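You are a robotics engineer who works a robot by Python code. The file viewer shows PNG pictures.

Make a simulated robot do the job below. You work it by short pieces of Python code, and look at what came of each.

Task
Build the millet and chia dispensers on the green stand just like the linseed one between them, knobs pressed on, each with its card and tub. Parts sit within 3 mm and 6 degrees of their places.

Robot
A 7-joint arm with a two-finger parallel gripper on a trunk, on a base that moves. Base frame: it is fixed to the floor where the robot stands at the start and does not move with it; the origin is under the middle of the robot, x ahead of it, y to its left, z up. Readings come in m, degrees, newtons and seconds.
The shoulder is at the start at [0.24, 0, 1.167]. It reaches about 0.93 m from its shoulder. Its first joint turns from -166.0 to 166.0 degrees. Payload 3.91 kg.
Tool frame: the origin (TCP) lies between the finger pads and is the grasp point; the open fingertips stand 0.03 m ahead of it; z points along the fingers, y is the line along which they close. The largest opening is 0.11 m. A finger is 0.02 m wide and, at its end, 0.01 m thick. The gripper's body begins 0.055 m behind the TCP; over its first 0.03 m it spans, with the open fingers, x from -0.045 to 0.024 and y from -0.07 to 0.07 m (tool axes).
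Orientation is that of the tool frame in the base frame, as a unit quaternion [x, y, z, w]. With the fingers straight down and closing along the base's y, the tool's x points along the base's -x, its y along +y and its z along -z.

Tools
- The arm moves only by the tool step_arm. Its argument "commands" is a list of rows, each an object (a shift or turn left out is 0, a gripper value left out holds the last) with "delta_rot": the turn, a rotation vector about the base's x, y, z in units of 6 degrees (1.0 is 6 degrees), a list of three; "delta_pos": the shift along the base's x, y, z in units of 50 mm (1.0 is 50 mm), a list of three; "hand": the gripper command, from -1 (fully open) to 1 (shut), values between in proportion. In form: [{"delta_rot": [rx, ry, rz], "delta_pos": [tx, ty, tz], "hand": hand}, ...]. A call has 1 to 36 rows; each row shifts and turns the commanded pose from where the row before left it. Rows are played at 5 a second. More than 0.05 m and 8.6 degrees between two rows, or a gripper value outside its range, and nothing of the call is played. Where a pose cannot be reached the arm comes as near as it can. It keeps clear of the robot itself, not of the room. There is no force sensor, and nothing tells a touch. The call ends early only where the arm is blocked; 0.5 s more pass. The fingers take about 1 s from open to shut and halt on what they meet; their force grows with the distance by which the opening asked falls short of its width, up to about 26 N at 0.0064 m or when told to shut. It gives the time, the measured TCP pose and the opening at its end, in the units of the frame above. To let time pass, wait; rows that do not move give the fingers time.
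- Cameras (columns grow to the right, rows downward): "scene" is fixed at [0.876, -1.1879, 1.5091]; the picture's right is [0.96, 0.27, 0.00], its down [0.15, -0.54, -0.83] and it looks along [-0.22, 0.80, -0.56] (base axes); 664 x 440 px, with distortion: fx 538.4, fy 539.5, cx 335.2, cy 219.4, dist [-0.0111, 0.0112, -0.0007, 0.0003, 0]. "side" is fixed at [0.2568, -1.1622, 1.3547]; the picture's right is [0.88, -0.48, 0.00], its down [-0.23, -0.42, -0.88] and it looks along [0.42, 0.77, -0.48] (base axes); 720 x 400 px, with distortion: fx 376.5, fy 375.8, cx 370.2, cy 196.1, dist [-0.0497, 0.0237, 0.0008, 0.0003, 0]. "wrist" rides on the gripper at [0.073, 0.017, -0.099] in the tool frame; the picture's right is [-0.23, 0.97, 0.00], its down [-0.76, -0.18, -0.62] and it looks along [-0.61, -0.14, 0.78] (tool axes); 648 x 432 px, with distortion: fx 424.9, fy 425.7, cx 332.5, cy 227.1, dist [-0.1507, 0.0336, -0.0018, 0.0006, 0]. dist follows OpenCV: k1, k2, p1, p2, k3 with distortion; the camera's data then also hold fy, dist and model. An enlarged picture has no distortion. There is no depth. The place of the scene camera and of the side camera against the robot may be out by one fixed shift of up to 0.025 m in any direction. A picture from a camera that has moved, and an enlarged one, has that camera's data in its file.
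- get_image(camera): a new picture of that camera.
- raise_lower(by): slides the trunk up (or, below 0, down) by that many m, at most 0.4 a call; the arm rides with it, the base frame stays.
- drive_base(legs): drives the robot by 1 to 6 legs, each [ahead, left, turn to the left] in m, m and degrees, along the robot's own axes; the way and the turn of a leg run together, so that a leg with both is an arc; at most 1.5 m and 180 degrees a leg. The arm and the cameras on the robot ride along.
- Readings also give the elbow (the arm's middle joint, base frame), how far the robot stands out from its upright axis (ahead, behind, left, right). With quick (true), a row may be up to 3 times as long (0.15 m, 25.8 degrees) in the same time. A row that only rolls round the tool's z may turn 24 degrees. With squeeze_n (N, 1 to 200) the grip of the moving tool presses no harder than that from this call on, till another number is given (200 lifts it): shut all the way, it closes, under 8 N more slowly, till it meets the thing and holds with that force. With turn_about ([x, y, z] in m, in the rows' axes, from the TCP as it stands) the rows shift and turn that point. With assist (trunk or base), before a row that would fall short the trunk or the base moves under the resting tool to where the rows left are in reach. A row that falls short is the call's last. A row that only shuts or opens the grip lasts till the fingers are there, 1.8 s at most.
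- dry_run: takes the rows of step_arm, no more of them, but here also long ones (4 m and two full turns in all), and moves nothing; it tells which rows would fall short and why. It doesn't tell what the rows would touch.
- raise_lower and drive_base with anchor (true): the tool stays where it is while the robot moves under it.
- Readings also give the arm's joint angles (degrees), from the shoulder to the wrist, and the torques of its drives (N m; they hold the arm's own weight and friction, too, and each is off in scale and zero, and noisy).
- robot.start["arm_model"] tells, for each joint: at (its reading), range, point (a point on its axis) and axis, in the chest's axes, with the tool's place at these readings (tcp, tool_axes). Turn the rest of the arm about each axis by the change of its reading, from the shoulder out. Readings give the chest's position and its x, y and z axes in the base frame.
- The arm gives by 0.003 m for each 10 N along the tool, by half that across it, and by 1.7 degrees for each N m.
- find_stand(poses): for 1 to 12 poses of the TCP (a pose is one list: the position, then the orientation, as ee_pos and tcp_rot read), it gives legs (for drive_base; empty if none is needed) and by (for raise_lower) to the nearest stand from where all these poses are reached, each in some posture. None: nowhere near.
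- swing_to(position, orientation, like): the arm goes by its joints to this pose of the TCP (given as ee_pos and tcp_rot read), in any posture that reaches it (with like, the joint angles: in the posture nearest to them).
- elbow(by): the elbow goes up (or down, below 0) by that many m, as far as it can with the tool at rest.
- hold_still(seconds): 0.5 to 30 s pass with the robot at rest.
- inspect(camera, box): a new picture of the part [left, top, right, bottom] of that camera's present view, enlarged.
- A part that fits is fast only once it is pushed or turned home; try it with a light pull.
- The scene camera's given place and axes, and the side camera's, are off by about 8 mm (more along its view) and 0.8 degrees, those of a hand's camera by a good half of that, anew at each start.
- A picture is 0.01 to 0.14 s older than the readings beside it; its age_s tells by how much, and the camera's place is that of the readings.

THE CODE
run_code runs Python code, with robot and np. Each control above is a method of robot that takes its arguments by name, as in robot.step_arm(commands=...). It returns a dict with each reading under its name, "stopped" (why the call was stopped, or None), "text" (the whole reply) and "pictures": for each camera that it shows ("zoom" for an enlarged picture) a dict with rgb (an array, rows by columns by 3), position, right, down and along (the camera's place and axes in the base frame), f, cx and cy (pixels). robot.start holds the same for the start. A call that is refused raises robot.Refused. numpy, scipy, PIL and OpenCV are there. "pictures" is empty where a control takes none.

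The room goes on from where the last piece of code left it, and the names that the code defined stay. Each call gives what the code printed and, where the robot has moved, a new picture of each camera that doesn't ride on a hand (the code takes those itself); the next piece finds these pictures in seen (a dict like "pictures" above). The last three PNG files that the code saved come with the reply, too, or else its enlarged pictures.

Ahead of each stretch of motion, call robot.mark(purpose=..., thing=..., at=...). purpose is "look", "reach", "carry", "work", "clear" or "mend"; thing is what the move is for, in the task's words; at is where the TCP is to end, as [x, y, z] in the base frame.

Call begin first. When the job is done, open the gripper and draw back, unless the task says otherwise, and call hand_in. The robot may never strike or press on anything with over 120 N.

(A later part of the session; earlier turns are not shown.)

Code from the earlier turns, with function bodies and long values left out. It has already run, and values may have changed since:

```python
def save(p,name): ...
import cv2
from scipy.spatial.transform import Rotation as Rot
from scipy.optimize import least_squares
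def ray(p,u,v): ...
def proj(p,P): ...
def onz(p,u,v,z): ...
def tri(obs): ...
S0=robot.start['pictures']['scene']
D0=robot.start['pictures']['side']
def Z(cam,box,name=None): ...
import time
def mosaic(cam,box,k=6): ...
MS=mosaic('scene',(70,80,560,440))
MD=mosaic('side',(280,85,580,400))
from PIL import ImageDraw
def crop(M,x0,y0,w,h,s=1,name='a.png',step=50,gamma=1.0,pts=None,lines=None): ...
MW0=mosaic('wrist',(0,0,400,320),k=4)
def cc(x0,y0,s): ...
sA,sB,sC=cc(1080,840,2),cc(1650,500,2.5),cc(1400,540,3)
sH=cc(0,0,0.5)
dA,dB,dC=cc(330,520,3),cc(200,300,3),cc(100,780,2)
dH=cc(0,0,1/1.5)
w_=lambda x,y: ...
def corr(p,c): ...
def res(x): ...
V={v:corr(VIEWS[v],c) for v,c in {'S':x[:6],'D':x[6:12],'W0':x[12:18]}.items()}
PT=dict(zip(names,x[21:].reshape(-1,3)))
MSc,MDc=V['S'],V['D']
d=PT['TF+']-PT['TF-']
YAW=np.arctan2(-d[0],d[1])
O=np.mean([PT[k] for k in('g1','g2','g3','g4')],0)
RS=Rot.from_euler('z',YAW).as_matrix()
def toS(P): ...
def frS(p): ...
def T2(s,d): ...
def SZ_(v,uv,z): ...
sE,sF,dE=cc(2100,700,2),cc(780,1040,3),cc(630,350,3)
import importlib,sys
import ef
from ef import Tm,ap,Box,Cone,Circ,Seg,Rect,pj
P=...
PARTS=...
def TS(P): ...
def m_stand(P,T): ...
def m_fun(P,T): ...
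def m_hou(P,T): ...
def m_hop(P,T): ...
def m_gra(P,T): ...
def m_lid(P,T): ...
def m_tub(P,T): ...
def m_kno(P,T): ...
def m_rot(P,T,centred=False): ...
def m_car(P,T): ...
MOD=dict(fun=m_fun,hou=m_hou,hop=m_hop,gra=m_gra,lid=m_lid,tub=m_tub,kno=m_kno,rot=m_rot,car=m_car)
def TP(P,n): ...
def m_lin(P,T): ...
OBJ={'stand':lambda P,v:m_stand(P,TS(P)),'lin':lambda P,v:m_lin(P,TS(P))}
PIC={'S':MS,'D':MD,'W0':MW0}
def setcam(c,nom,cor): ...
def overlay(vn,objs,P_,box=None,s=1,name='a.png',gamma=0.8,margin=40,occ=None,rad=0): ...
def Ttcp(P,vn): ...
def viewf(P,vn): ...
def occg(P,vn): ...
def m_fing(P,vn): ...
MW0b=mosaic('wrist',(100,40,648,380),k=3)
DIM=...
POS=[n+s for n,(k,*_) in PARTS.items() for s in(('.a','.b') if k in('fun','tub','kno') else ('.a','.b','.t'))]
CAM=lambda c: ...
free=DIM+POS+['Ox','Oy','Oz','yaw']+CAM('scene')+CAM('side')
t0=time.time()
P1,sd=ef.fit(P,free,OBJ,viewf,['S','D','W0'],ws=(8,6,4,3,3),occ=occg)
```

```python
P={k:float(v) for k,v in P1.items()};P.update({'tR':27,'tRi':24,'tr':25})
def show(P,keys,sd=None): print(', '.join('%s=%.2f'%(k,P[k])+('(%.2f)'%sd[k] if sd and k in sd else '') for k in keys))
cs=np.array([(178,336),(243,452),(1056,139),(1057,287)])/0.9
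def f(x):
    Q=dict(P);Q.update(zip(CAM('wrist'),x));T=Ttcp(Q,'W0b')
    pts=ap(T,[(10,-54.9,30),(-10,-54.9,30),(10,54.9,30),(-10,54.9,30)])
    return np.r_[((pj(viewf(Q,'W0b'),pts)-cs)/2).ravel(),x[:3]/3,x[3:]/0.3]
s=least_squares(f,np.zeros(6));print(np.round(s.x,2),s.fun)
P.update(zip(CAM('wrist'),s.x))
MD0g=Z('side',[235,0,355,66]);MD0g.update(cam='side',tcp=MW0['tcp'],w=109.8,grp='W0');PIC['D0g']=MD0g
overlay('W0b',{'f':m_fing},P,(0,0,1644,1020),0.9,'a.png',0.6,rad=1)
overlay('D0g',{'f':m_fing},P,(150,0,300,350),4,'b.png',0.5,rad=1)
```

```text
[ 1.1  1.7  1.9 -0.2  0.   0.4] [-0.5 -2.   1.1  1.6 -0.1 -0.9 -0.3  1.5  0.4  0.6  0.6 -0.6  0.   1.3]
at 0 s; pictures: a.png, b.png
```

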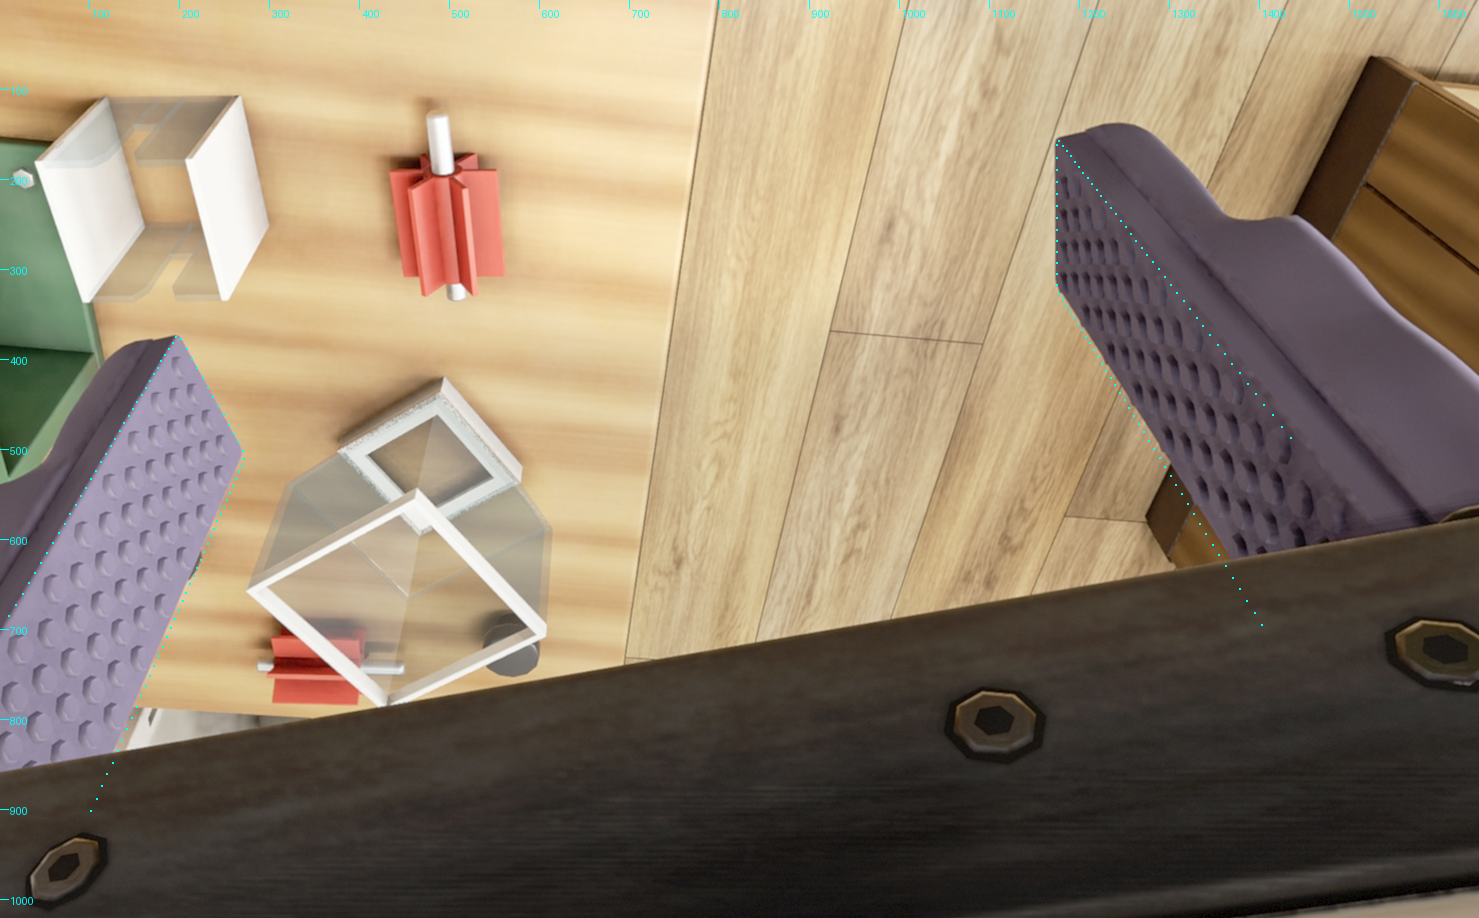

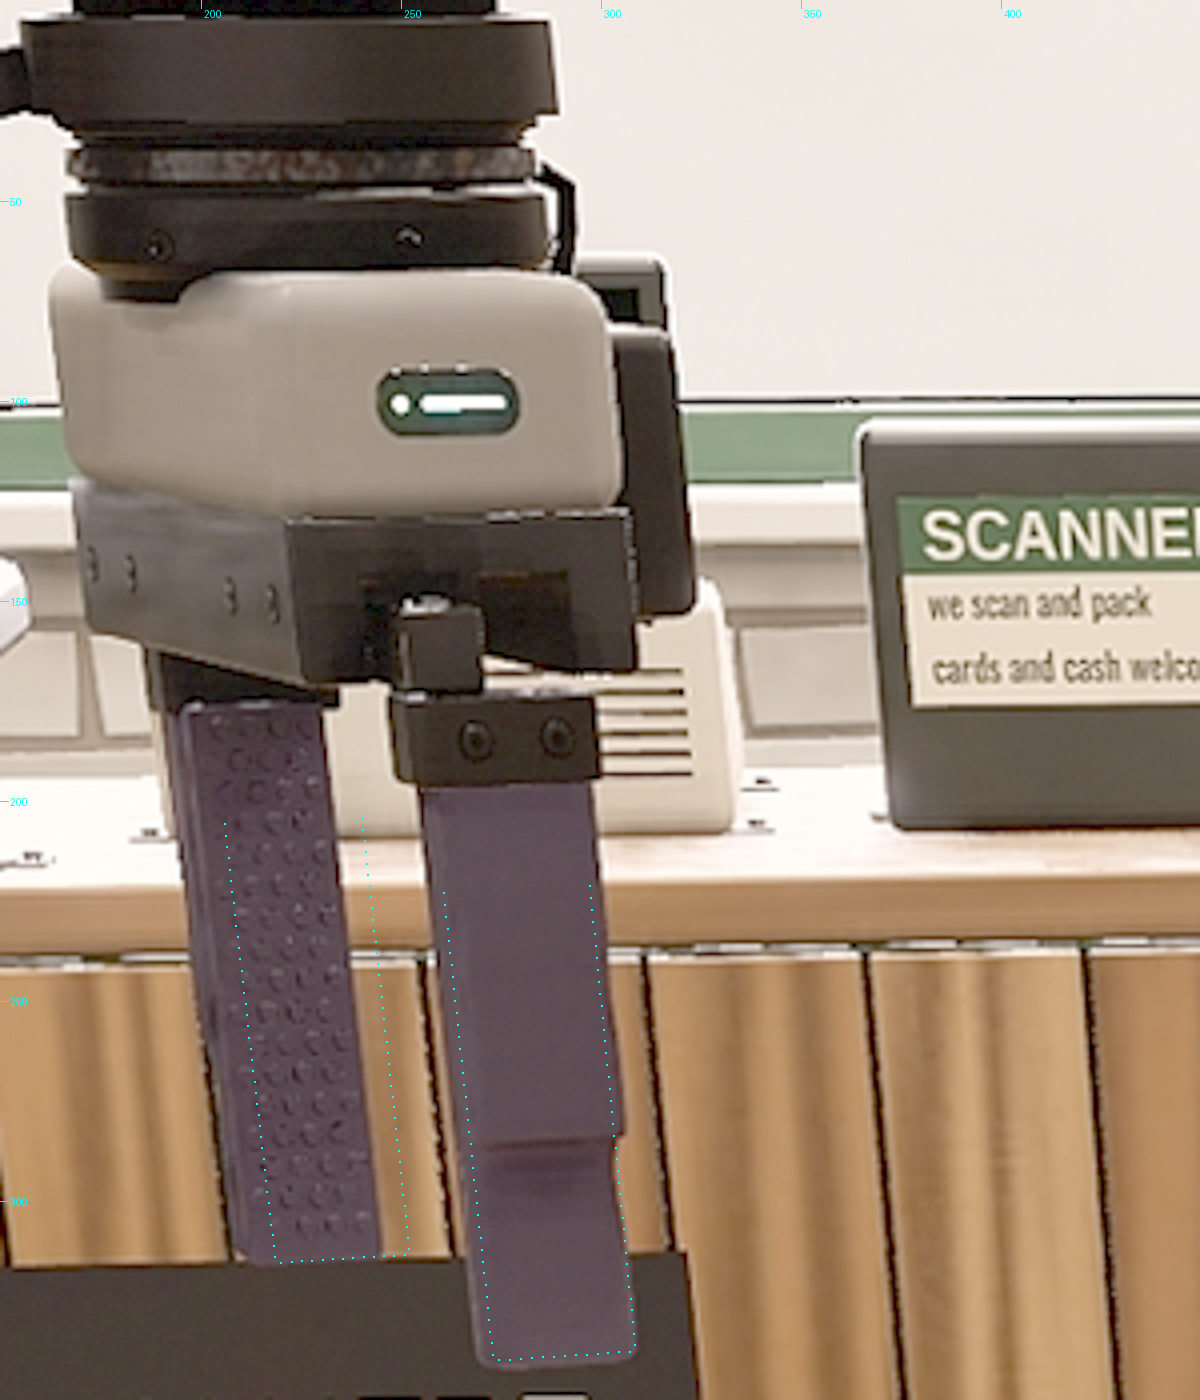

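```python
free=DIM+POS+['Ox','Oy','Oz','yaw']+CAM('scene')+CAM('side')
P,sd=ef.fit(P,free,OBJ,viewf,['S','D','W0'],ws=(14,12,10,8,6,4,3,3),occ=occg,prior={k:(P[k],0.1) for k in DIM+POS if k not in('tR','tRi','tr','gra2.t')})
show(P,['Ox','Oy','Oz','yaw','tR','tRi','tr','gra2.t']+CAM('scene')+CAM('side'))
def calpic(p,c):
    PIC['_']=dict(p,cam=c);PIC['_'].pop('A',None);v=viewf(P,'_');q=dict(p);q['position']=v['C']/1000;q['right'],q['down'],q['along']=v['A'].T;return q
Sc,Dc=calpic(S0,'scene'),calpic(D0,'side')
def toS(Pm): return ap(np.linalg.inv(TS(P)),np.array(Pm)*1000)
def frS(p): return ap(TS(P),p)/1000
print('casters',onz(Dc,118,377,0)*1000,onz(Dc,194,347,0)*1000,onz(Sc,166,310,0)*1000)
Z('side',[0,0,330,183],'a.png');Z('side',[0,120,300,400],'b.png');Z('side',[400,0,720,400],'c.png')
```

```text
{'S': (8642, 0.25), 'D': (8266, 0.24), 'W0': (2620, 0.52)}
Ox=677.25, Oy=-341.69, Oz=781.83, yaw=-19.06, tR=25.78, tRi=25.78, tr=24.60, gra2.t=17.79, scene.t0=5.73, scene.t1=8.76, scene.t2=0.06, scene.r0=0.39, scene.r1=0.44, scene.r2=-0.66, side.t0=0.98, side.t1=5.24, side.t2=20.20, side.r0=0.24, side.r1=0.09, side.r2=-0.02
casters [-159.   170.5    0. ] [129.9 181.8   0. ] [-167.6  153.8    0. ]
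at 0 s; pictures: a.png, b.png, c.png
```

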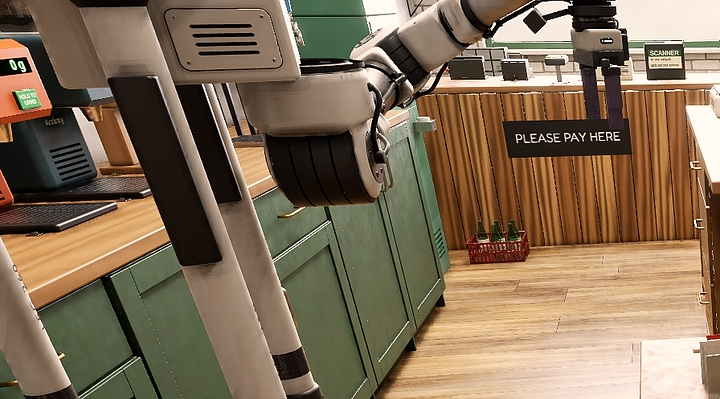

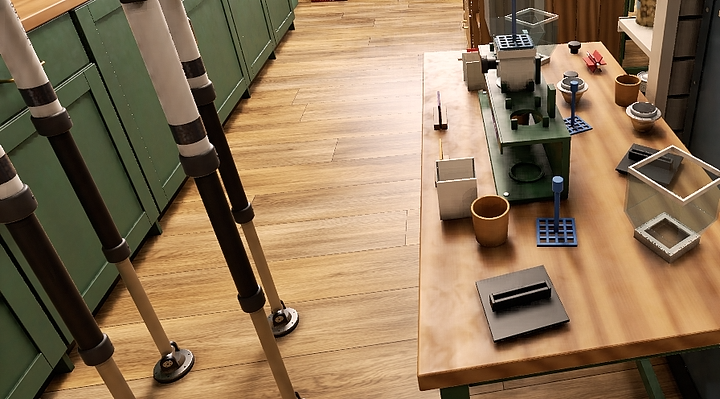

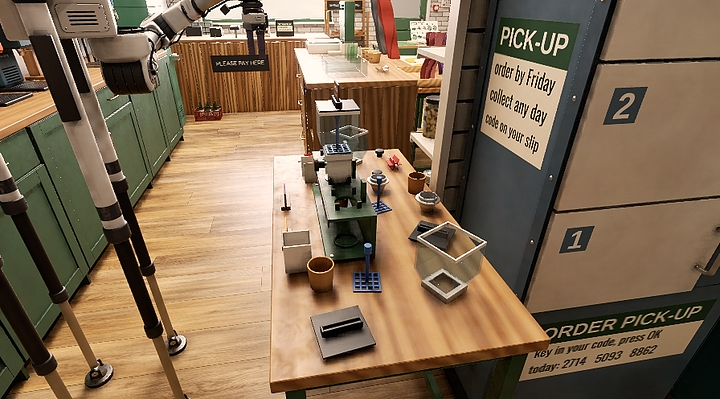

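```python
P.update(tR=27,tRi=24.3)
MSc,MDc=calpic(MS,'scene'),calpic(MD,'side')
def SZ_(v,uv,z): return toS(onz(v,*uv,(P['Oz']+z)/1000))
print('table back corners',SZ_(MDc,dH(565,250),0),SZ_(MDc,dH(1194,1030),0))
def plan_dir(v,uv):
    o,d=ray(v,*uv);a=toS(o);b=toS(o+d);return a[:2],(b-a)[:2]
def vint(o1,o2):
    (a,d),(b,e)=plan_dir(*o1),plan_dir(*o2);t=np.linalg.solve(np.stack([d,-e],1),b-a);return a+t[0]*d
print('post left edge',vint((MDc,dH(720,200)),(MSc,sH(1440,420))),vint((MDc,dH(720,200)),(MSc,sH(1265,1040))))
print('locker corner',vint((Dc,(560,190)),(Sc,(580,230))))
for z in(0,50,100,150): print('shelf corner at z',z,SZ_(MDc,dH(615,180),z),SZ_(MDc,dH(706,275),z))
AM=robot.start['arm_model'];Q0=np.array(AM['at']);AX=np.array(AM['axis']);AX/=np.linalg.norm(AX,axis=1)[:,None];PTS=np.array(AM['point']);RNG=np.array(AM['range'])
TT0=np.eye(4);TT0[:3,:3]=Rot.from_matrix(np.array(AM['tool_axes']).T).as_matrix();TT0[:3,3]=AM['tcp']
def fk(q,full=False):
    T=np.eye(4);ps=[];ax=[]
    for i in range(7):
        ps.append(T[:3,:3]@PTS[i]+T[:3,3]);ax.append(T[:3,:3]@AX[i])
        R=cv2.Rodrigues(AX[i]*np.radians(q[i]-Q0[i]))[0];E=np.eye(4);E[:3,:3]=R;E[:3,3]=PTS[i]-R@PTS[i];T=T@E
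    T=T@TT0
    return (T,np.array(ps),np.array(ax)) if full else T
T,ps,ax=fk(np.array([0,0,0,0,0,0,0.]),True)
np.set_printoptions(precision=3,suppress=True);print(ps,ax,T)
```

```text
table back corners [328.5 493.7   0. ] [ 328.2 -495.6    0. ]
post left edge [339.9 154.4] [340.9 156.4]
locker corner [ 427.2 -232.9]
shelf corner at z 0 [449.6 698.7   0. ] [445.7 405.    0. ]
shelf corner at z 50 [398.  555.8  50. ] [394.5 288.3  50. ]
shelf corner at z 100 [346.5 412.8 100. ] [343.3 171.7 100. ]
shelf corner at z 150 [295.  269.9 150. ] [292.2  55.1 150. ]
[[ 0.1    0.     0.1  ]
 [ 0.1    0.     0.   ]
 [ 0.1    0.    -0.108]
 [ 0.135  0.    -0.36 ]
 [ 0.1    0.    -0.475]
 [ 0.1    0.    -0.72 ]
 [ 0.1    0.    -0.79 ]] [[ 0.  0. -1.]
 [-0. -1.  0.]
 [ 0.  0. -1.]
 [-0. -1. -0.]
 [ 0. -0. -1.]
 [-0. -1.  0.]
 [ 0.  0. -1.]] [[-1.     0.     0.     0.1  ]
 [ 0.     1.     0.     0.   ]
 [-0.     0.    -1.    -0.925]
 [ 0.     0.     0.     1.   ]]
at 0 s; pictures: none, as the robot has not moved
```

```python
r=robot.dry_run(commands=[{'delta_pos':[0,-4,0],'delta_rot':[0,0,-3]},{'delta_pos':[0,0,-2]}]);print(r['text']);print(r.keys())
def Rt(yaw=0,pitch=0,roll=0):
    # tool in stand frame: fingers down, camera toward the robot; pitch tips the fingers forward (+a of the yawed frame); roll about tool z
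    return (Tm(rz=yaw)@Tm(ry=-pitch)@Tm(ry=180)@Tm(rz=roll))[:3,:3]
def pose(a,b,z,yaw=0,pitch=0,roll=0):
    T=np.eye(4);T[:3,:3]=Rt(yaw,pitch,roll);T[:3,3]=(a,b,z);return T
def to7(T):
    B=TS(P)@T;return list(B[:3,3]/1000)+list(Rot.from_matrix(B[:3,:3]).as_quat())
ps=[pose(268,-4,70),pose(229,426,45),pose(184,-333,140,27),pose(-55,-419,45),pose(-149,100,70),pose(0,135,400),pose(0,-135,400),pose(-80,135,168,0,90),pose(-80,-135,168,0,90),pose(-20,135,55,0,78,180),pose(-20,-135,55,0,78,180)]
r=robot.find_stand(poses=[to7(p) for p in ps]);print(r['text'])
r=robot.find_stand(poses=[to7(p) for p in ps[:7]]);print(r['text'])
print(toS([0,0,0]),toS([0.24,0,1.167]))
```

```text
every row is in reach
dict_keys(['stopped', 'text', 'every row is in reach', 'pictures'])
legs: None
by: None
legs: None
by: None
[-751.701  101.845 -781.828] [-524.853  180.204  385.172]
at 0 s; pictures: scene, side
```

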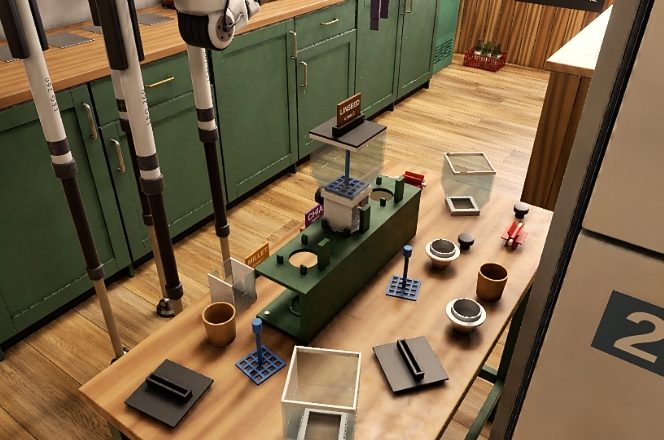

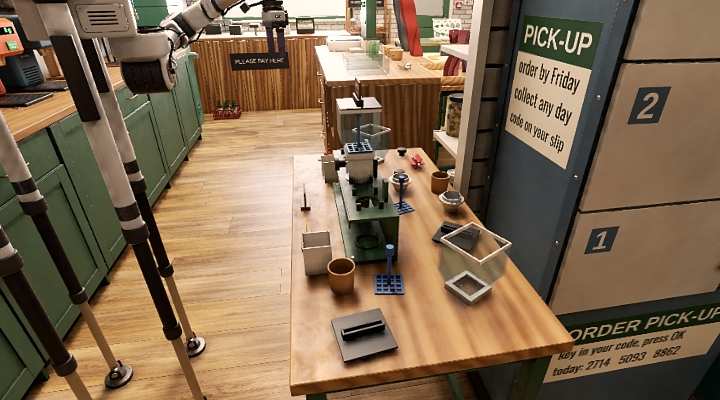

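```python
def fs(ps_):
    r=robot.find_stand(poses=[to7(p) for p in ps_]);L=r['legs']
    return L,r['by'],(toS([L[0][0],L[0][1],0])[:2] if L and len(L)==1 else None)
for i,p in enumerate(ps): print(i,p[:3,3],fs([p]))
print(fs([ps[0],ps[1],ps[5]]));print(fs([ps[0],ps[5],ps[6]]));print(fs([ps[1],ps[7]]));print(fs([ps[7],ps[8],ps[9],ps[10]]))
```

```text
0 [268.  -4.  70.] ([[0.225, -0.15, 0.0]], 0.0, array([-490.057,   33.527]))
1 [229. 426.  45.] ([[0.225, 0.0, 0.0]], 0.0, array([-539.031,  175.306]))
2 [ 184. -333.  140.] ([[0.225, -0.225, 0.0]], 0.0, array([-465.57 ,  -37.363]))
3 [ -55. -419.   45.] ([[0.0, -0.225, 0.0]], 0.0, array([-678.239, -110.825]))
4 [-149.  100.   70.] ([], 0.0, None)
5 [  0. 135. 400.] ([], 0.0, None)
6 [   0. -135.  400.] ([[0.075, -0.075, 0.0]], 0.0, array([-656.324,   55.442]))
7 [-80. 135. 168.] ([], 0.0, None)
8 [ -80. -135.  168.] ([], 0.0, None)
9 [-20. 135.  55.] ([], 0.0, None)
10 [ -20. -135.   55.] ([], 0.0, None)
([[0.3, -0.075, 0.0]], 0.0, array([-443.654,  128.904]))
([[0.225, -0.15, 0.0]], 0.0, array([-490.057,   33.527]))
([[0.225, 0.075, 0.0]], 0.0, array([-563.518,  246.196]))
([], 0.0, None)
at 0 s; pictures: scene, side
```

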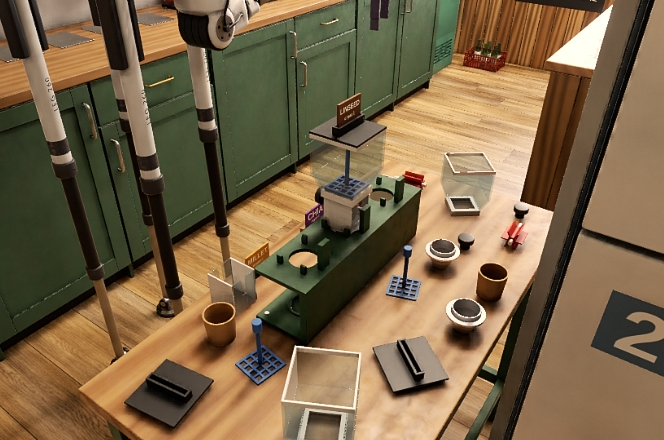

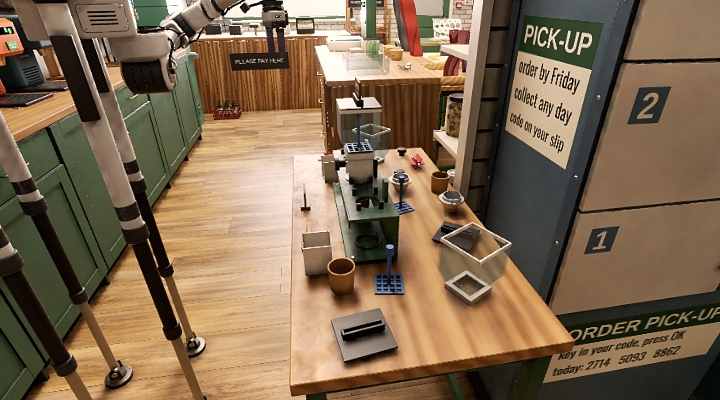

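```python
open('kin.py','w').write('''
import numpy as np
from scipy.spatial.transform import Rotation as Rot
RNG=np.array([[-164,164],[-66,124],[-147,147],[2,147],[-164,164],[-115,115],[-172,172.]])
def Rz(d): a=np.radians(-d);c,s=np.cos(a),np.sin(a);return np.array([[c,-s,0],[s,c,0],[0,0,1]])
def Ry(d): a=np.radians(-d);c,s=np.cos(a),np.sin(a);return np.array([[c,0,s],[0,1,0],[-s,0,c]])
F=np.diag([-1.,1,-1]);U=np.array([35,0,-360.]);V=np.array([-35,0,-360.])
def fk(q):
    # shoulder frame, mm
    R1=Rz(q[0]);R2=R1@Ry(q[1]);R3=R2@Rz(q[2]);E=R3@U;R4=R3@Ry(q[3]);W=E+R4@V;R5=R4@Rz(q[4]);R6=R5@Ry(q[5]);R7=R6@Rz(q[6])
    T=np.eye(4);T[:3,:3]=R7@F;T[:3,3]=W+R7@[0,0,-205.]
    ax=-np.array([[0,0,1.],R1[:,1],R2[:,2],R3[:,1],R4[:,2],R5[:,1],R6[:,2]]);pt=np.array([np.zeros(3)]*3+[E,W,W,W])
    J=np.r_[np.cross(ax,T[:3,3]-pt).T,ax.T]
    return T,E,W,J,R3,R4
def zyz(R):
    b=np.degrees(np.arccos(np.clip(R[2,2],-1,1)));a=-np.degrees(np.arctan2(-R[1,2],-R[0,2]));c=-np.degrees(np.arctan2(-R[2,1],R[2,0]))
    w=lambda x:(x+180)%360-180
    return [np.array([a,b,c]),np.array([w(a+180),-b,w(c+180)])]
def ik(T,sw):
    # sw: 0 elbow up, + to the left of the shoulder-wrist line
    W=T[:3,3]-205*T[:3,2];d=np.linalg.norm(W);L=np.hypot(35,360)
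    if d>2*L: return []
    q4=2*np.degrees(np.arccos(d/2/L))+2*np.degrees(np.arctan2(35,360));n=W/d
    up=np.array([0,0,1.])-n*n[2];up/=np.linalg.norm(up);lf=np.cross(up,n);e=up*np.cos(np.radians(sw))+lf*np.sin(np.radians(sw))
    W0=U+Ry(q4)@V;n0=W0/np.linalg.norm(W0);e0=U-n0*(U@n0);e0/=np.linalg.norm(e0)
    R3=np.stack([n,e,np.cross(n,e)],1)@np.stack([n0,e0,np.cross(n0,e0)],1).T
    a=zyz(R3)[0];R4=R3@Ry(q4)
    return [np.r_[a,q4,b] for b in zyz(R4.T@T[:3,:3]@F)]
def margin(q): return np.minimum(q-RNG[:,0],RNG[:,1]-q)
def track(q,T,n=6,k=0.0):
    q=np.array(q,float)
    for i in range(n):
        T0,E,W,J,_,_=fk(q);e=np.r_[T[:3,3]-T0[:3,3],300*Rot.from_matrix(T[:3,:3]@T0[:3,:3].T).as_rotvec()];J=J.copy();J[3:]*=300
        w=np.ones(7)
        for j in range(3):
            Jw=J*w;dq=np.degrees(w*(Jw.T@np.linalg.solve(Jw@Jw.T+4*np.eye(6),e)));bad=(margin(q+dq)<0)&(w>0)
            if not bad.any(): break
            w[bad]=0
        q=np.clip(q+dq,RNG[:,0],RNG[:,1])
    return q,np.linalg.norm(e)
''')
import kin;importlib.reload(kin)
T,E,W,J,_,_=kin.fk(Q0);print(T[:3,3],E,AM['tcp'])
for sw in(60,70,80,90): print(sw,kin.ik(T,sw)[0])
def Tsh(sa,sb,hd=0): return Tm((sa,sb,385),rz=hd)
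def scan(name,T,S):
    Tl=np.linalg.inv(S)@T;out=[]
    for br in(0,1):
        ok=[sw for sw in range(-90,150,10) if (s:=kin.ik(Tl,sw)) and kin.margin(s[br]).min()>4]
        if ok:
            sw=min(ok,key=lambda x:abs(x-50));out.append('br%d sw %s q=%s E=%s'%(br,(ok[0],ok[-1],len(ok)),np.round(kin.ik(Tl,sw)[br]).astype(int),np.round(ap(S,kin.fk(kin.ik(Tl,sw)[br])[1])).astype(int)))
    print(name,'d=%d'%np.linalg.norm(Tl[:3,3]-205*Tl[:3,2]),*out,sep='\n    ')
S1=Tsh(-315,340,0)
L1={'fun2':pose(268,-4,70),'fun1':pose(153,142,70),'stM':pose(0,135,165),'stC':pose(0,-135,165),'stChi':pose(0,-135,400),'hou1':pose(-126,-197,80),'hou2':pose(-54,266,80),'rot1':pose(-46,388,62),'rot2':pose(253,310,62,-87),'kno2':pose(229,426,45),'prM':pose(-80,135,168,0,90),'prC':pose(-80,-135,168,0,90),
'prMr':pose(-80,135,168,0,90,180),'tub2':pose(262,130,45,-60,78,180),'tubM':pose(-20,135,55,0,78,180),'tubC':pose(-20,-135,55,0,78,180),'gra2':pose(125,28,118,-72),'hop2':pose(99,378,135,38),'hop2b':pose(99,378,135,-52),'carC':pose(-149,100,70,-90),'carCp':pose(0,-135,400,-90)}
for n,T in L1.items(): scan(n,T,S1)
```

```text
[387.563 151.606  27.84 ] [115.419 333.462  79.411] [0.4879, 0.1517, 0.0281]
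60 [-87.471 129.734  79.393 108.58   49.234  86.086 156.484]
70 [-85.243 121.82   74.852 108.58   55.142  92.502 151.51 ]
80 [-82.494 114.075  70.297 108.58   60.538  99.376 147.169]
90 [-79.245 106.551  65.581 108.58   65.534 106.613 143.395]
fun2
    d=685
    br0 sw (-40, 140, 12) q=[ 12  96 130  48  56  66 129] E=[ 32 238 403]
    br1 sw (-90, 140, 17) q=[  12   96  130   48 -124  -66  -51] E=[ 32 238 403]
fun1
    d=519
    br0 sw (-90, 130, 16) q=[-15 110 127  99  72  52 109] E=[ 26 405 488]
    br1 sw (-90, 130, 16) q=[ -15  110  127   99 -108  -52  -71] E=[ 26 405 488]
stM
    d=376
    br0 sw (-90, 110, 10) q=[-27 116 106 128  78  62  85] E=[ -6 458 532]
    br1 sw (-90, 110, 10) q=[ -27  116  106  128 -102  -62  -95] E=[ -6 458 532]
stC
    d=570
    br0 sw (-90, 120, 13) q=[ 21 115 122  87  60  63  87] E=[-13 194 521]
    br1 sw (-90, 120, 13) q=[  21  115  122   87 -120  -63  -93] E=[-13 194 521]
stChi
    d=610
    br0 sw (-90, 90, 6) q=[ 15 119  92  76  62  95  88] E=[-19 223 557]
    br1 sw (-90, 90, 6) q=[  15  119   92   76 -118  -95  -92] E=[-19 223 557]
hou1
    d=578
    br0 sw (-90, 130, 16) q=[ 38 107 128  85  65  56  71] E=[-55 104 473]
    br1 sw (-90, 130, 16) q=[  38  107  128   85 -115  -56 -109] E=[-55 104 473]
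hou2
    d=289
rot1
    d=297
    br0 sw (-90, 120, 13) q=[-64 116 129 143 105  47 104] E=[-142  627  521]
    br1 sw (-90, 120, 13) q=[-64 116 129 143 -75 -47 -76] E=[-142  627  521]
rot2
    d=580
    br0 sw (-90, 140, 17) q=[ -29  106  129   84   66   55 -135] E=[  6 488 462]
    br1 sw (-90, 140, 17) q=[ -29  106  129   84 -114  -55   45] E=[  6 488 462]
kno2
    d=567
    br0 sw (-90, 140, 17) q=[-42 105 130  88  69  53 147] E=[-36 558 458]
    br1 sw (-90, 140, 17) q=[ -42  105  130   88 -111  -53  -33] E=[-36 558 458]
prM
    d=300
    br0 sw (-90, -70, 3) q=[ 144   89 -140  142   66   29  -17] E=[-594  112  354]
    br1 sw (-90, -70, 2) q=[ 144   89 -140  142 -114  -29  163] E=[-594  112  354]
prC
    d=523
    br0 sw (-90, -40, 6) q=[ 117  105 -143   98   65   59   22] E=[-455   13  451]
    br1 sw (-70, -40, 4) q=[ 117  105 -143   98 -115  -59 -158] E=[-455   13  451]
prMr
    d=300
    br0 sw (-90, -70, 2) q=[ 144   89 -140  142   66   29  163] E=[-594  112  354]
    br1 sw (-90, -70, 3) q=[ 144   89 -140  142 -114  -29  -17] E=[-594  112  354]
tub2
    d=563
    br0 sw (-50, 140, 7) q=[-45  68 114  89 -34  12 149] E=[-59 548 236]
    br1 sw (-90, 140, 14) q=[-28  90 139  89  88 -37   0] E=[ 13 489 360]
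tubM
    d=365
    br0 sw (-90, 140, 4) q=[ -41   46  139  130 -130  109  -92] E=[-117  481  117]
    br1 sw (-90, 140, 4) q=[ -41   46  139  130   50 -109   88] E=[-117  481  117]
tubC
    d=563
    br0 sw (-90, 140, 8) q=[  46   91  139   89  135  107 -150] E=[-83  63 367]
    br1 sw (-70, 140, 6) q=[  46   91  139   89  -45 -107   30] E=[-83  63 367]
gra2
    d=542
    br0 sw (-90, -40, 6) q=[  68  119 -133   94  -56   51 -106] E=[-167   47  536]
    br1 sw (-90, 120, 15) q=[  -2  113  124   94 -115  -57   -5] E=[ 25 323 507]
hop2
    d=418
    br0 sw (-90, 110, 10) q=[-60 112 112 120  80  61  88] E=[-116  615  509]
    br1 sw (-90, 110, 10) q=[ -60  112  112  120 -100  -61  -92] E=[-116  615  509]
hop2b
    d=418
    br0 sw (-90, -60, 4) q=[  49  112 -112  120  -80   61  -63] E=[-69 106 509]
    br1 sw (-90, 110, 10) q=[ -60  112  112  120 -100  -61   -2] E=[-116  615  509]
carC
    d=311
    br0 sw (-90, 120, 13) q=[  2 116 127 140 100  47 133] E=[ 16 301 526]
    br1 sw (-90, 120, 13) q=[  2 116 127 140 -80 -47 -47] E=[ 16 301 526]
carCp
    d=610
    br0 sw (-90, -70, 3) q=[  98  119  -92   76  -62   95 -111] E=[-322   22  557]
    br1 sw (-90, 90, 6) q=[  15  119   92   76 -118  -95   -2] E=[-19 223 557]
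at 0 s; pictures: none, as the robot has not moved
```

```python
def best(T,S,br=0,sws=range(0,175,5),emin=230):
    Tl=np.linalg.inv(S)@T;b=(-99,None,None)
    for sw in sws:
        s=kin.ik(Tl,sw)
        if not s: break
        q=s[br];m=kin.margin(q).min();E=ap(S,kin.fk(q)[1])
        m=min(m,(723-np.linalg.norm(Tl[:3,3]-205*Tl[:3,2]))/2)
        if (E[2]>emin or E[0]<-260) and m>b[0]: b=(m,sw,q,E)
    return b
sets={'kno1':pose(171,230,45),'kno2':pose(229,426,45),'prM':pose(-105,135,168,0,90),'prC':pose(-105,-135,168,0,90),'prM2':pose(-78,135,168,0,90),'prC2':pose(-78,-135,168,0,90)}
for zs in(385,300):
  print('zs',zs,list(sets))
  for sa in(-400,-440,-480,-520,-560,-600):
    print(sa,*['b%d:'%sb+','.join('%d'%best(T,Tm((sa,sb,zs)))[0] for T in sets.values()) for sb in(0,100,200,300,400)],sep='  | ')
```

```text
zs 385 ['kno1', 'kno2', 'prM', 'prC', 'prM2', 'prC2']
-400  | b0:5,-99,0,0,1,1  | b100:19,0,-8,10,-3,12  | b200:31,-2,-5,24,-2,26  | b300:38,11,1,27,4,30  | b400:38,23,14,27,15,30
-440  | b0:0,-99,2,2,4,4  | b100:14,-99,-2,12,0,14  | b200:25,2,-1,26,0,28  | b300:34,3,5,32,7,35  | b400:37,15,16,31,18,34
-480  | b0:3,-99,6,6,8,8  | b100:7,-99,1,15,4,18  | b200:18,-99,1,29,4,31  | b300:26,-99,8,36,11,39  | b400:18,-1,19,35,22,38
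-520  | b0:-99,-99,10,10,13,13  | b100:-1,-99,5,19,8,22  | b200:8,-99,6,33,9,35  | b300:7,-99,12,41,15,43  | b400:-99,-99,23,39,26,42
-560  | b0:-99,-99,15,15,18,18  | b100:-99,-99,10,24,14,27  | b200:-99,-99,11,37,15,40  | b300:-99,-99,17,45,20,48  | b400:-99,-99,27,43,30,41
-600  | b0:-99,-99,20,20,24,24  | b100:-99,-99,16,29,20,32  | b200:-99,-99,17,41,21,45  | b300:-99,-99,22,49,26,52  | b400:-99,-99,32,38,36,32
zs 300 ['kno1', 'kno2', 'prM', 'prC', 'prM2', 'prC2']
-400  | b0:7,-99,-10,-10,-8,-8  | b100:20,6,-17,2,-15,3  | b200:32,0,-16,17,-13,19  | b300:32,13,-7,25,-5,28  | b400:31,24,6,26,8,28
-440  | b0:2,-99,-7,-7,-4,-4  | b100:15,-99,-13,4,-10,6  | b200:26,0,-12,19,-9,21  | b300:31,6,-3,30,-1,32  | b400:32,17,8,29,11,32
-480  | b0:-1,-99,-2,-2,0,0  | b100:9,-99,-9,8,-5,10  | b200:20,-99,-7,22,-4,25  | b300:28,0,0,34,2,36  | b400:24,5,12,33,14,36
-520  | b0:-99,-99,1,1,5,5  | b100:0,-99,-3,12,0,15  | b200:11,-99,-2,26,1,29  | b300:13,-99,4,38,7,40  | b400:4,-99,16,37,19,40
-560  | b0:-99,-99,7,7,11,11  | b100:-99,-99,2,16,6,20  | b200:-99,-99,3,30,7,33  | b300:-99,-99,9,41,13,44  | b400:-99,-99,20,41,24,43
-600  | b0:-99,-99,13,13,17,17  | b100:-99,-99,8,22,9,26  | b200:-99,-99,9,35,11,38  | b300:-99,-99,15,45,19,47  | b400:-99,-99,25,45,29,43
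at 0 s; pictures: none, as the robot has not moved
```

```python
def boxd(p,lo,hi): return np.linalg.norm(np.maximum(0,np.maximum(lo-p,p-hi)),axis=-1)
def disp(b,level):
    o=[('hou%d'%b,[-36,b-36,124],[48,b+36,204])]
    if level>=1: o+=[('hop%d'%b,[-50,b-50,235],[50,b+50,326])]
    if level>=2: o+=[('hold%d'%b,[-8,b-40,326],[8,b+40,342])]
    if level>=3: o+=[('card%d'%b,[-3,b-35,326],[3,b+35,379])]
    return o
FIX=[('stand',[-60,-210,0],[60,210,125]),('table',[-188,-497,-40],[329,497,0]),('shelf',[338,-20,-500],[700,900,1200]),('locker',[400,-700,-500],[900,-20,1200])]+disp(0,3)
def armclr(q,S,obs):
    T,E,W,_,R3,R4=kin.fk(q);E_,W_,Sh=ap(S,E),ap(S,W),S[:3,3];t=np.linspace(0,1,25)[:,None]
    pts=np.r_[Sh+t*(E_-Sh),E_+t*(W_-E_),W_+t*(ap(S,T[:3,3]-120*T[:3,2])-W_)]
    return min((boxd(pts,np.array(lo),np.array(hi)).min(),n) for n,lo,hi in obs)
def table(T,S,obs,sws=range(20,131,10),br=0):
    Tl=np.linalg.inv(S)@T;o=[]
    for sw in sws:
        s=kin.ik(Tl,sw)
        if not s: return 'far'
        m=kin.margin(s[br])
        if m.min()>0: o.append('%d:m%d(j%d)c%d'%(sw,m.min(),m.argmin()+1,armclr(s[br],S,obs)[0]))
    return 'd%d '%np.linalg.norm(Tl[:3,3]-205*Tl[:3,2])+' '.join(o)
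SM=Tsh(-330,60)
for n,T,ob in [('fun1',pose(153,142,70),[]),('fun2',pose(268,-4,70),[]),('stM',pose(0,135,190),[]),('stC',pose(0,-135,190),[]),('hou1',pose(-126,-197,85),[]),('hou2',pose(-54,266,85),[]),('rot1',pose(-46,388,62),[]),('rot2',pose(253,310,62,93),[]),('rot2b',pose(253,310,62,-87),[]),
  ('hop1',pose(184,-333,135,27),[]),('hop2',pose(99,378,135,38),disp(-135,2)),('hiM',pose(0,135,450),[]),('hiC',pose(0,-135,450),[]),('gra2 chia first',pose(125,28,118,108),disp(-135,1)),('gra2 b',pose(125,28,118,-72),disp(-135,1)),('gra2 c',pose(125,28,118,108),disp(135,2)+disp(-135,1)),
  ('lid2 noChia',pose(230,-145,45,-39),disp(135,1)),('lid2 all',pose(230,-145,45,-39),disp(135,1)+disp(-135,2)),('lid1',pose(-55,-419,45,9),disp(-135,1))]:
    print(n,table(T,SM,FIX+ob))
SK=Tsh(-420,400);ob=FIX+disp(135,2)+disp(-135,2)
for n,T in [('kno1',pose(171,230,45)),('kno2',pose(229,426,45)),('prM',pose(-105,135,168,0,90)),('prC',pose(-80,-135,168,0,90)),('carM',pose(-149,-100,70,90)),('carC',pose(-149,100,70,90)),('cpM',pose(0,135,410,90)),('cpC',pose(0,-135,410,90))]:
    print(n,table(T,SK,ob,range(40,181,10)))
for br in(0,1):
  for n,T in [('tub2',pose(262,130,45,-60,78,180)),('tubM',pose(-20,135,55,0,78,180)),('tubM0',pose(-120,135,55,0,78,180)),('tubC',pose(-20,-135,55,0,78,180)),('tub1',pose(-95,-268,45,-30,78,180))]:
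    print(br,n,table(T,SK,ob,range(40,181,10),br))
```

```text
fun1 d502 30:m2(j3)c113 40:m7(j2)c113 50:m13(j2)c113 60:m19(j2)c113 70:m26(j2)c113 80:m34(j2)c113 90:m32(j6)c113 100:m25(j6)c113 110:m17(j6)c113 120:m10(j6)c113 130:m4(j6)c82
fun2 d611 40:m8(j3)c70 50:m18(j3)c70 60:m24(j2)c70 70:m30(j2)c70 80:m36(j2)c70 90:m33(j6)c70 100:m27(j6)c69 110:m21(j6)c69 120:m15(j6)c70 130:m10(j6)c65
stM d338 60:m5(j2)c84 70:m11(j4)c85 80:m11(j4)c85 90:m11(j4)c85 100:m11(j4)c85 110:m5(j6)c84
stC d383 60:m6(j2)c56 70:m15(j2)c43 80:m19(j4)c29 90:m19(j4)c13 100:m15(j6)c0 110:m6(j6)c0
hou1 d341 50:m6(j2)c77 60:m12(j4)c49 70:m12(j4)c24 80:m12(j4)c8 90:m12(j4)c0 100:m12(j4)c0 110:m12(j4)c0 120:m5(j6)c23
hou2 d357 50:m6(j2)c97 60:m14(j2)c97 70:m15(j4)c97 80:m15(j4)c97 90:m15(j4)c97 100:m15(j4)c97 110:m13(j6)c97 120:m5(j6)c97
rot1 d449 50:m2(j7)c181 60:m3(j7)c182 70:m3(j7)c181 80:m2(j7)c181 90:m0(j7)c181
rot2 d645 40:m7(j3)c85 50:m17(j3)c85 60:m25(j3)c84 70:m32(j2)c84 80:m37(j2)c84 90:m33(j6)c85 100:m28(j6)c84 110:m23(j6)c84 120:m18(j6)c85 130:m14(j6)c84
rot2b d645 40:m7(j3)c85 50:m17(j3)c85 60:m25(j3)c84 70:m32(j2)c84 80:m37(j2)c84 90:m33(j6)c85 100:m28(j6)c84 110:m23(j6)c84 120:m18(j6)c85 130:m14(j6)c85
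hop1 d648 40:m10(j3)c102 50:m17(j2)c81 60:m22(j2)c59 70:m27(j2)c35 80:m32(j2)c11 90:m28(j6)c2 100:m23(j6)c0 110:m18(j6)c0 120:m13(j6)c0 130:m8(j6)c0
hop2 d535 40:m3(j2)c215 50:m9(j2)c215 60:m15(j2)c215 70:m22(j2)c215 80:m29(j2)c215 90:m28(j6)c215 100:m20(j6)c215 110:m13(j6)c215 120:m6(j6)c215 130:m0(j6)c211
hiM d432 70:m0(j2)c215 80:m7(j2)c215 90:m6(j6)c215
hiC d468 70:m0(j2)c215 80:m7(j2)c215 90:m5(j6)c192
gra2 chia first d460 40:m0(j2)c58 50:m7(j2)c56 60:m14(j2)c53 70:m22(j2)c51 80:m30(j2)c50 90:m29(j6)c48 100:m21(j6)c47 110:m13(j6)c45 120:m5(j6)c41
gra2 b d460 40:m0(j2)c58 50:m7(j2)c56 60:m4(j7)c53 70:m3(j7)c51 80:m3(j7)c50 90:m3(j7)c48 100:m5(j7)c47 110:m7(j7)c45 120:m5(j6)c41
gra2 c d460 40:m0(j2)c58 50:m7(j2)c54 60:m14(j2)c47 70:m22(j2)c38 80:m30(j2)c24 90:m29(j6)c8 100:m21(j6)c0 110:m13(j6)c0 120:m5(j6)c0
lid2 noChia d611 40:m3(j7)c72 50:m7(j7)c65 60:m10(j7)c53 70:m11(j7)c36 80:m12(j7)c10 90:m11(j7)c0 100:m10(j7)c0 110:m8(j7)c0 120:m5(j7)c0 130:m1(j7)c0
lid2 all d611 40:m3(j7)c72 50:m7(j7)c65 60:m10(j7)c53 70:m11(j7)c36 80:m12(j7)c10 90:m11(j7)c0 100:m10(j7)c0 110:m8(j7)c0 120:m5(j7)c0 130:m1(j7)c0
lid1 d568 40:m8(j3)c93 50:m17(j3)c72 60:m24(j2)c48 70:m30(j2)c23 80:m37(j2)c0 90:m34(j6)c0 100:m28(j6)c0 110:m21(j6)c0 120:m15(j6)c10 130:m9(j6)c23
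kno1 d629 40:m7(j3)c110 50:m16(j3)c114 60:m25(j3)c116 70:m33(j2)c118 80:m38(j2)c118 90:m35(j6)c118 100:m29(j6)c117 110:m24(j6)c116 120:m18(j6)c113 130:m14(j6)c110 140:m10(j6)c106 150:m6(j6)c100 160:m4(j6)c94
kno2 d663 40:m6(j3)c109 50:m14(j7)c109 60:m17(j7)c109 70:m18(j7)c109 80:m19(j7)c109 90:m19(j7)c108 100:m18(j7)c109 110:m16(j7)c109 120:m14(j7)c109 130:m11(j7)c109 140:m8(j7)c108 150:m4(j7)c109
prM d359 130:m2(j6)c115 140:m10(j6)c96 150:m15(j4)c112 160:m15(j3)c151
prC d592 40:m4(j3)c146 50:m4(j6)c146 60:m1(j6)c128 110:m1(j6)c124 120:m4(j6)c139 130:m9(j6)c146 140:m14(j6)c137 150:m19(j6)c135 160:m25(j6)c146 170:m31(j6)c146 180:m38(j6)c146
carM d579 40:m9(j3)c98 50:m17(j2)c92 60:m23(j2)c84 70:m29(j2)c73 80:m35(j2)c58 90:m33(j6)c54 100:m26(j6)c59 110:m20(j6)c69 120:m14(j6)c83 130:m8(j6)c99 140:m3(j6)c99
carC d418 40:m3(j2)c89 50:m9(j2)c81 60:m17(j2)c74 70:m25(j2)c72 80:m26(j4)c74 90:m26(j4)c76 100:m24(j6)c80 110:m16(j6)c85 120:m8(j6)c92 130:m0(j6)c99
cpM d547 70:m3(j2)c181 80:m10(j2)c181 90:m8(j6)c181 100:m1(j6)c181
cpC d718 40:m5(j2)c181 50:m7(j2)c181 60:m9(j2)c181 70:m10(j6)c181 80:m8(j6)c181 90:m6(j6)c181 100:m4(j6)c181 110:m2(j6)c181 120:m0(j6)c181
0 tub2 d660 40:m2(j3)c69 50:m10(j3)c69 60:m18(j3)c69 70:m26(j7)c69 80:m34(j7)c69 90:m42(j3)c69 100:m51(j3)c69 110:m57(j4)c69 120:m57(j4)c69 130:m57(j4)c69 140:m57(j4)c69 150:m57(j4)c69 160:m57(j4)c69 170:m57(j4)c69 180:m56(j5)c69
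0 tubM d438 50:m2(j3)c77 100:m6(j5)c77 110:m10(j6)c77 120:m15(j6)c77 130:m20(j6)c77 140:m26(j6)c77 150:m27(j3)c77 160:m21(j3)c77 170:m5(j3)c77
0 tubM0 d403 130:m2(j6)c93 140:m9(j6)c93 150:m13(j3)c93 160:m4(j3)c93
0 tubC d639 40:m2(j3)c77 50:m10(j3)c77 60:m13(j5)c77 70:m4(j5)c77 110:m0(j5)c77 120:m9(j5)c77 130:m18(j5)c77 140:m24(j6)c77 150:m28(j6)c77 160:m33(j6)c77 170:m38(j6)c77 180:m43(j6)c77
0 tub1 d658 40:m2(j3)c70 50:m5(j5)c70 110:m5(j5)c70 120:m13(j5)c70 130:m20(j5)c70 140:m26(j5)c70 150:m33(j5)c70 160:m40(j5)c70 170:m47(j5)c70 180:m54(j5)c70
1 tub2 d660 40:m2(j3)c69 50:m10(j3)c69 60:m18(j3)c69 70:m26(j3)c69 80:m19(j5)c69 110:m11(j5)c69 120:m29(j5)c69 130:m44(j5)c69 140:m56(j5)c69 150:m57(j4)c69 160:m57(j4)c69 170:m57(j4)c69 180:m57(j4)c69
1 tubM d438 50:m2(j3)c77 60:m3(j6)c77 70:m2(j6)c77 80:m2(j6)c77 90:m4(j6)c77 100:m6(j6)c77 110:m10(j6)c77 120:m15(j6)c77 130:m20(j6)c77 140:m26(j6)c77 150:m27(j3)c77 160:m21(j3)c77 170:m5(j3)c77
1 tubM0 d403 130:m2(j6)c93 140:m9(j6)c93 150:m13(j3)c93 160:m4(j3)c93
1 tubC d639 40:m2(j3)c77 50:m10(j3)c77 60:m18(j3)c77 70:m17(j6)c77 80:m15(j6)c77 90:m15(j6)c77 100:m15(j6)c77 110:m16(j6)c77 120:m18(j6)c77 130:m21(j6)c77 140:m24(j6)c77 150:m28(j6)c77 160:m33(j6)c77 170:m38(j6)c77 180:m43(j6)c77
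1 tub1 d658 40:m2(j3)c70 50:m10(j3)c70 60:m18(j3)c70 70:m26(j3)c70 80:m34(j3)c70 90:m40(j6)c70 100:m41(j6)c70 110:m43(j6)c70 120:m45(j6)c70 130:m47(j6)c70 140:m51(j6)c70 150:m54(j6)c70 160:m58(j4)c70 170:m58(j4)c70 180:m58(j4)c70
at 0 s; pictures: none, as the robot has not moved
```

```python
def bestc(T,S,obs,sgn=1):
    Tl=np.linalg.inv(S)@T;b=(-1,0)
    if np.linalg.norm(Tl[:3,3]-205*Tl[:3,2])>700: return (-1,0)
    for sw in range(30,131,5):
        s=kin.ik(Tl,sgn*sw)
        if not s: break
        if kin.margin(s[0])[:6].min()>3:
            c=armclr(s[0],S,obs)[0]
            if c>b[0]: b=(c,sw)
    return b
D0_=disp(0,3)
tg={'fun2':(pose(268,-4,70),D0_),'fun1':(pose(153,142,70),D0_),'stC':(pose(0,-135,160),D0_),'stM':(pose(0,135,160),D0_),'hou1':(pose(-126,-197,85),D0_),'rot2':(pose(253,310,62),D0_),'rot1':(pose(-46,388,62),D0_),'hop1':(pose(184,-333,135),D0_),'hop2':(pose(99,378,135),D0_),'gra1':(pose(21,-288,118),D0_+disp(-135,1)),'gra2':(pose(125,28,118),D0_+disp(135,1)),'lid1':(pose(-55,-419,45),D0_+disp(-135,1)),'lid2':(pose(230,-145,45),D0_+disp(135,1)),'lid2c':(pose(230,-145,45),D0_+disp(-135,1))}
print(' '*12,*['%6s'%k for k in tg])
for sa in(-315,-360,-400,-450,-500):
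    for sb in(200,100,0,-100,-200,-300,-400):
        print('%5d %5d '%(sa,sb),*['%6d'%bestc(T,Tm((sa,sb,385)),ob)[0] for T,ob in tg.values()])
```

```text
fun2   fun1    stC    stM   hou1   rot2   rot1   hop1   hop2   gra1   gra2   lid1   lid2  lid2c
 -315   200     131    138     40     85     94    299    310     -1    310     54     64     52     63     63
 -315   100     114    137     38     85     88    243    276     98    276     61     61     91     84     84
 -315     0     104    131     42     85     -1    185    271    133    261     58     53    124     89     89
 -315  -100      81    116     52     85     -1     -1    275    150    235     62     48    147     85     85
 -315  -200      62     91     70     85     -1     -1    255    165     -1     65     32    146     79     76
 -315  -300      32     39     85     85     -1     -1     -1    187     -1     69     31    147     90     63
 -315  -400      -1     -1     85     80    165     -1     -1    218     -1     78     20    144    113     48
 -360   200     101    138     38     85     96    312    338     -1    331     51     59     -1     19     19
 -360   100      86    136     38     85     93    251    319     86    316     63     55     88     39     39
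 -360     0      73    128     44     85     88    173    315    131    289     61     50    116     51     51
 -360  -100      49    112     56     85     -1     -1    313    165    244     60     44    138     56     56
 -360  -200      24     80     72     85     -1     -1    252    177     -1     64     28    138     63     56
 -360  -300      -1     22     85     85     -1     -1     -1    205     -1     70     22    143     81     39
 -360  -400      -1     -1     84     78    165     -1     -1    238     -1     79     10    150    112     24
 -400   200      -1    138     44     85     99    297    338     -1    331     47     54     -1     -1     -1
 -400   100      54    134     45     85     96    237    338     -1    331     60     51     81      1      1
 -400     0      39    124     48     85     93     -1    336    126    307     64     47    112     17     17
 -400  -100      10    106     60     85    112     -1    313    160    228     65     40    132     24     24
 -400  -200      -1     66     75     85    145     -1    244    192     -1     64     25    146     52     32
 -400  -300      -1     -1     85     85    164     -1     -1    223     -1     70     14    142     87     21
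 -400  -400      -1     -1     85     75    165     -1     -1    256     -1     80      3    157    126      4
 -450   200      -1    135     53     85    114     -1    338     -1    331     40     46     -1     -1     -1
 -450   100      -1    129     49     85    112     -1    338     -1    331     56     45     94     -1     -1
 -450     0      -1    117     58     85    111     -1    336     -1    292     66     43    114     -1     -1
 -450  -100      -1     97     69     85    123     -1    309    167     -1     68     29    131     42      6
 -450  -200      -1     -1     81     85    149     -1     -1    198     -1     69     13    145     72      1
 -450  -300      -1     -1     85     85    164     -1     -1    231     -1     76      3    158     -1     -1
 -450  -400      -1     -1     85     67    165     -1     -1    265     -1     86     -1    175     -1     -1
 -500   200      -1    130     61     85    122     -1    338     -1    331     -1     37     -1     -1     -1
 -500   100      -1    121     60     85    120     -1    338     -1    326     51     37    121     -1     -1
 -500     0      -1    106     67     85    120     -1    334     -1     -1     63     32    114     -1     -1
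 -500  -100      -1     -1     74     85    133     -1    301     -1     -1     72     21    135     -1     -1
 -500  -200      -1     -1     85     85    153     -1     -1    211     -1     74      4    150     -1     -1
 -500  -300      -1     -1     85     84    164     -1     -1    244     -1     82     -1    165     -1     -1
 -500  -400      -1     -1     85     -1    165     -1     -1    277     -1     92     -1    184     -1     -1
at 0 s; pictures: none, as the robot has not moved
```

```python
LOG=[]
def rd2T(r):
    T=np.eye(4);T[:3,:3]=Rot.from_quat(r['tcp_rot']).as_matrix();T[:3,3]=np.array(r['ee_pos'])*1000;return T
def inS(T): return np.linalg.inv(TS(P))@T
def desc(T):
    e=Rot.from_matrix(T[:3,:3]@Rt().T).as_euler('ZYX',degrees=True);return 'pos %s yaw %.2f pitch %.2f rollx %.2f'%(np.round(T[:3,3],2),e[0],-e[1],e[2])
SB=Tsh(-410,-150,19)
for n,T,ob in [('fun1',pose(153,142,70),[]),('fun1y',pose(153,142,70,25),[]),('stC',pose(0,-135,160),[]),('stC2',pose(0,-135,210),[]),('hou1',pose(-126,-197,80),[]),('rot1',pose(-46,388,62,6),[]),
  ('hop1',pose(184,-333,135,27),[]),('hop1',pose(184,-333,135,-63),[]),('hiC',pose(0,-135,450),[]),('gra1',pose(21,-288,118,-10),disp(-135,1)),('lid1',pose(-55,-419,45,9),disp(-135,1)),('lidC',pose(0,-135,360,90),[]),('lidC',pose(0,-135,360,-90),[])]:
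    print(n,table(T,SB,FIX+ob,range(40,111,10)));print('     ',np.round(kin.ik(np.linalg.inv(SB)@T,70)[0]))
robot.mark(purpose='reach',thing='funnel for the chia dispenser',at=[0.628,-0.198,1.196])
r=robot.drive_base(legs=[[0.0,-0.35,0]]);print(r['text']);LAST=r
print(desc(inS(rd2T(r))))
save(robot.get_image(camera='wrist')['pictures']['wrist'],'a.png')
```

```text
fun1 d643 
      [-39.  92. 112.  65.  78.  71. 175.]
fun1y d643 40:m8(j3)c78 50:m17(j3)c82 60:m20(j7)c86 70:m22(j7)c90 80:m22(j7)c92 90:m22(j7)c92 100:m21(j7)c89 110:m20(j7)c84
      [-39.  92. 112.  65.  78.  71. 150.]
stC d410 50:m1(j2)c72 60:m9(j2)c65 70:m18(j2)c60 80:m25(j4)c56 90:m25(j4)c43 100:m17(j6)c30 110:m9(j6)c19
      [-42. 106. 103. 122.  83.  71. 122.]
stC2 d411 60:m5(j2)c85 70:m14(j2)c81 80:m23(j2)c73 90:m22(j6)c66 100:m14(j6)c60 110:m5(j6)c53
      [-44. 109.  96. 122.  76.  75. 124.]
hou1 d304 50:m5(j4)c99 60:m5(j4)c99 70:m5(j4)c99 80:m5(j4)c99 90:m5(j4)c99 100:m5(j4)c99 110:m5(j4)c99
      [-36. 101. 115. 141. 103.  66.  94.]
rot1 d660 40:m7(j3)c182 50:m16(j7)c181 60:m14(j7)c182 70:m12(j7)c182 80:m11(j7)c182 90:m11(j7)c182 100:m12(j7)c182 110:m14(j7)c182
      [ -65.   91.  112.   59.   78.   71. -160.]
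hop1 d623 40:m10(j2)c163 50:m15(j2)c135 60:m20(j2)c107 70:m25(j2)c81 80:m31(j2)c64 90:m28(j6)c40 100:m22(j6)c22 110:m16(j6)c30
      [  2.  98. 109.  72.  76.  75. 101.]
hop1 d623 40:m10(j2)c163 50:m7(j7)c135 60:m4(j7)c107 70:m2(j7)c81 80:m1(j7)c64 90:m1(j7)c40 100:m2(j7)c22 110:m3(j7)c30
      [   2.   98.  109.   72.   76.   75. -169.]
hiC d491 80:m7(j2)c215 90:m5(j6)c215
      [-48. 124.  71. 106.  52.  96. 133.]
gra1 d456 40:m0(j2)c72 50:m6(j2)c61 60:m14(j2)c49 70:m22(j2)c35 80:m30(j2)c21 90:m29(j6)c7 100:m21(j6)c0 110:m13(j6)c0
      [-16. 102. 108. 113.  85.  69. 115.]
lid1 d465 40:m7(j2)c126 50:m13(j2)c97 60:m20(j2)c66 70:m27(j2)c34 80:m35(j2)c7 90:m34(j6)c11 100:m26(j6)c20 110:m18(j6)c32
      [  5.  96. 115. 111.  93.  64.  75.]
lidC d448 70:m5(j2)c142 80:m13(j2)c142 90:m12(j6)c142 100:m4(j6)c142
      [-47. 119.  79. 115.  59.  87.  40.]
lidC d448 70:m5(j2)c142 80:m13(j2)c142 90:m12(j6)c142 100:m4(j6)c142
      [ -47.  119.   79.  115.   59.   87. -140.]
t: 3.4
ee_pos: [0.6275, -0.1999, 1.1958]
tcp_rot: [-0.002, 1.0, 0.001, -0.001]
grip_width: 0.1098
joint angles: [-75.9, 100.0, 61.1, 108.6, 69.8, 113.4, 140.4]
joint torques: [0.1, 15.42, -7.59, -2.53, 0.03, 0.08, 0.17]
elbow: [0.3527, -0.0189, 1.2463]
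trunk travel left (down, up): [-0.682, 0.0]
robot x, y, heading: [0.001, -0.3536, 0.5]
stands out: [0.679, 0.34, 0.401, 0.34]
chest position: [0.1403, -0.3525, 1.1666]
chest axes: [[1.0, 0.0028, 0.0], [-0.0028, 1.0, -0.0002], [0.0, 0.0002, 1.0]]
pos [-93.32 117.78 413.97] yaw 19.29 pitch -0.11 rollx 0.11
at 3 s; pictures: scene, side, a.png
```

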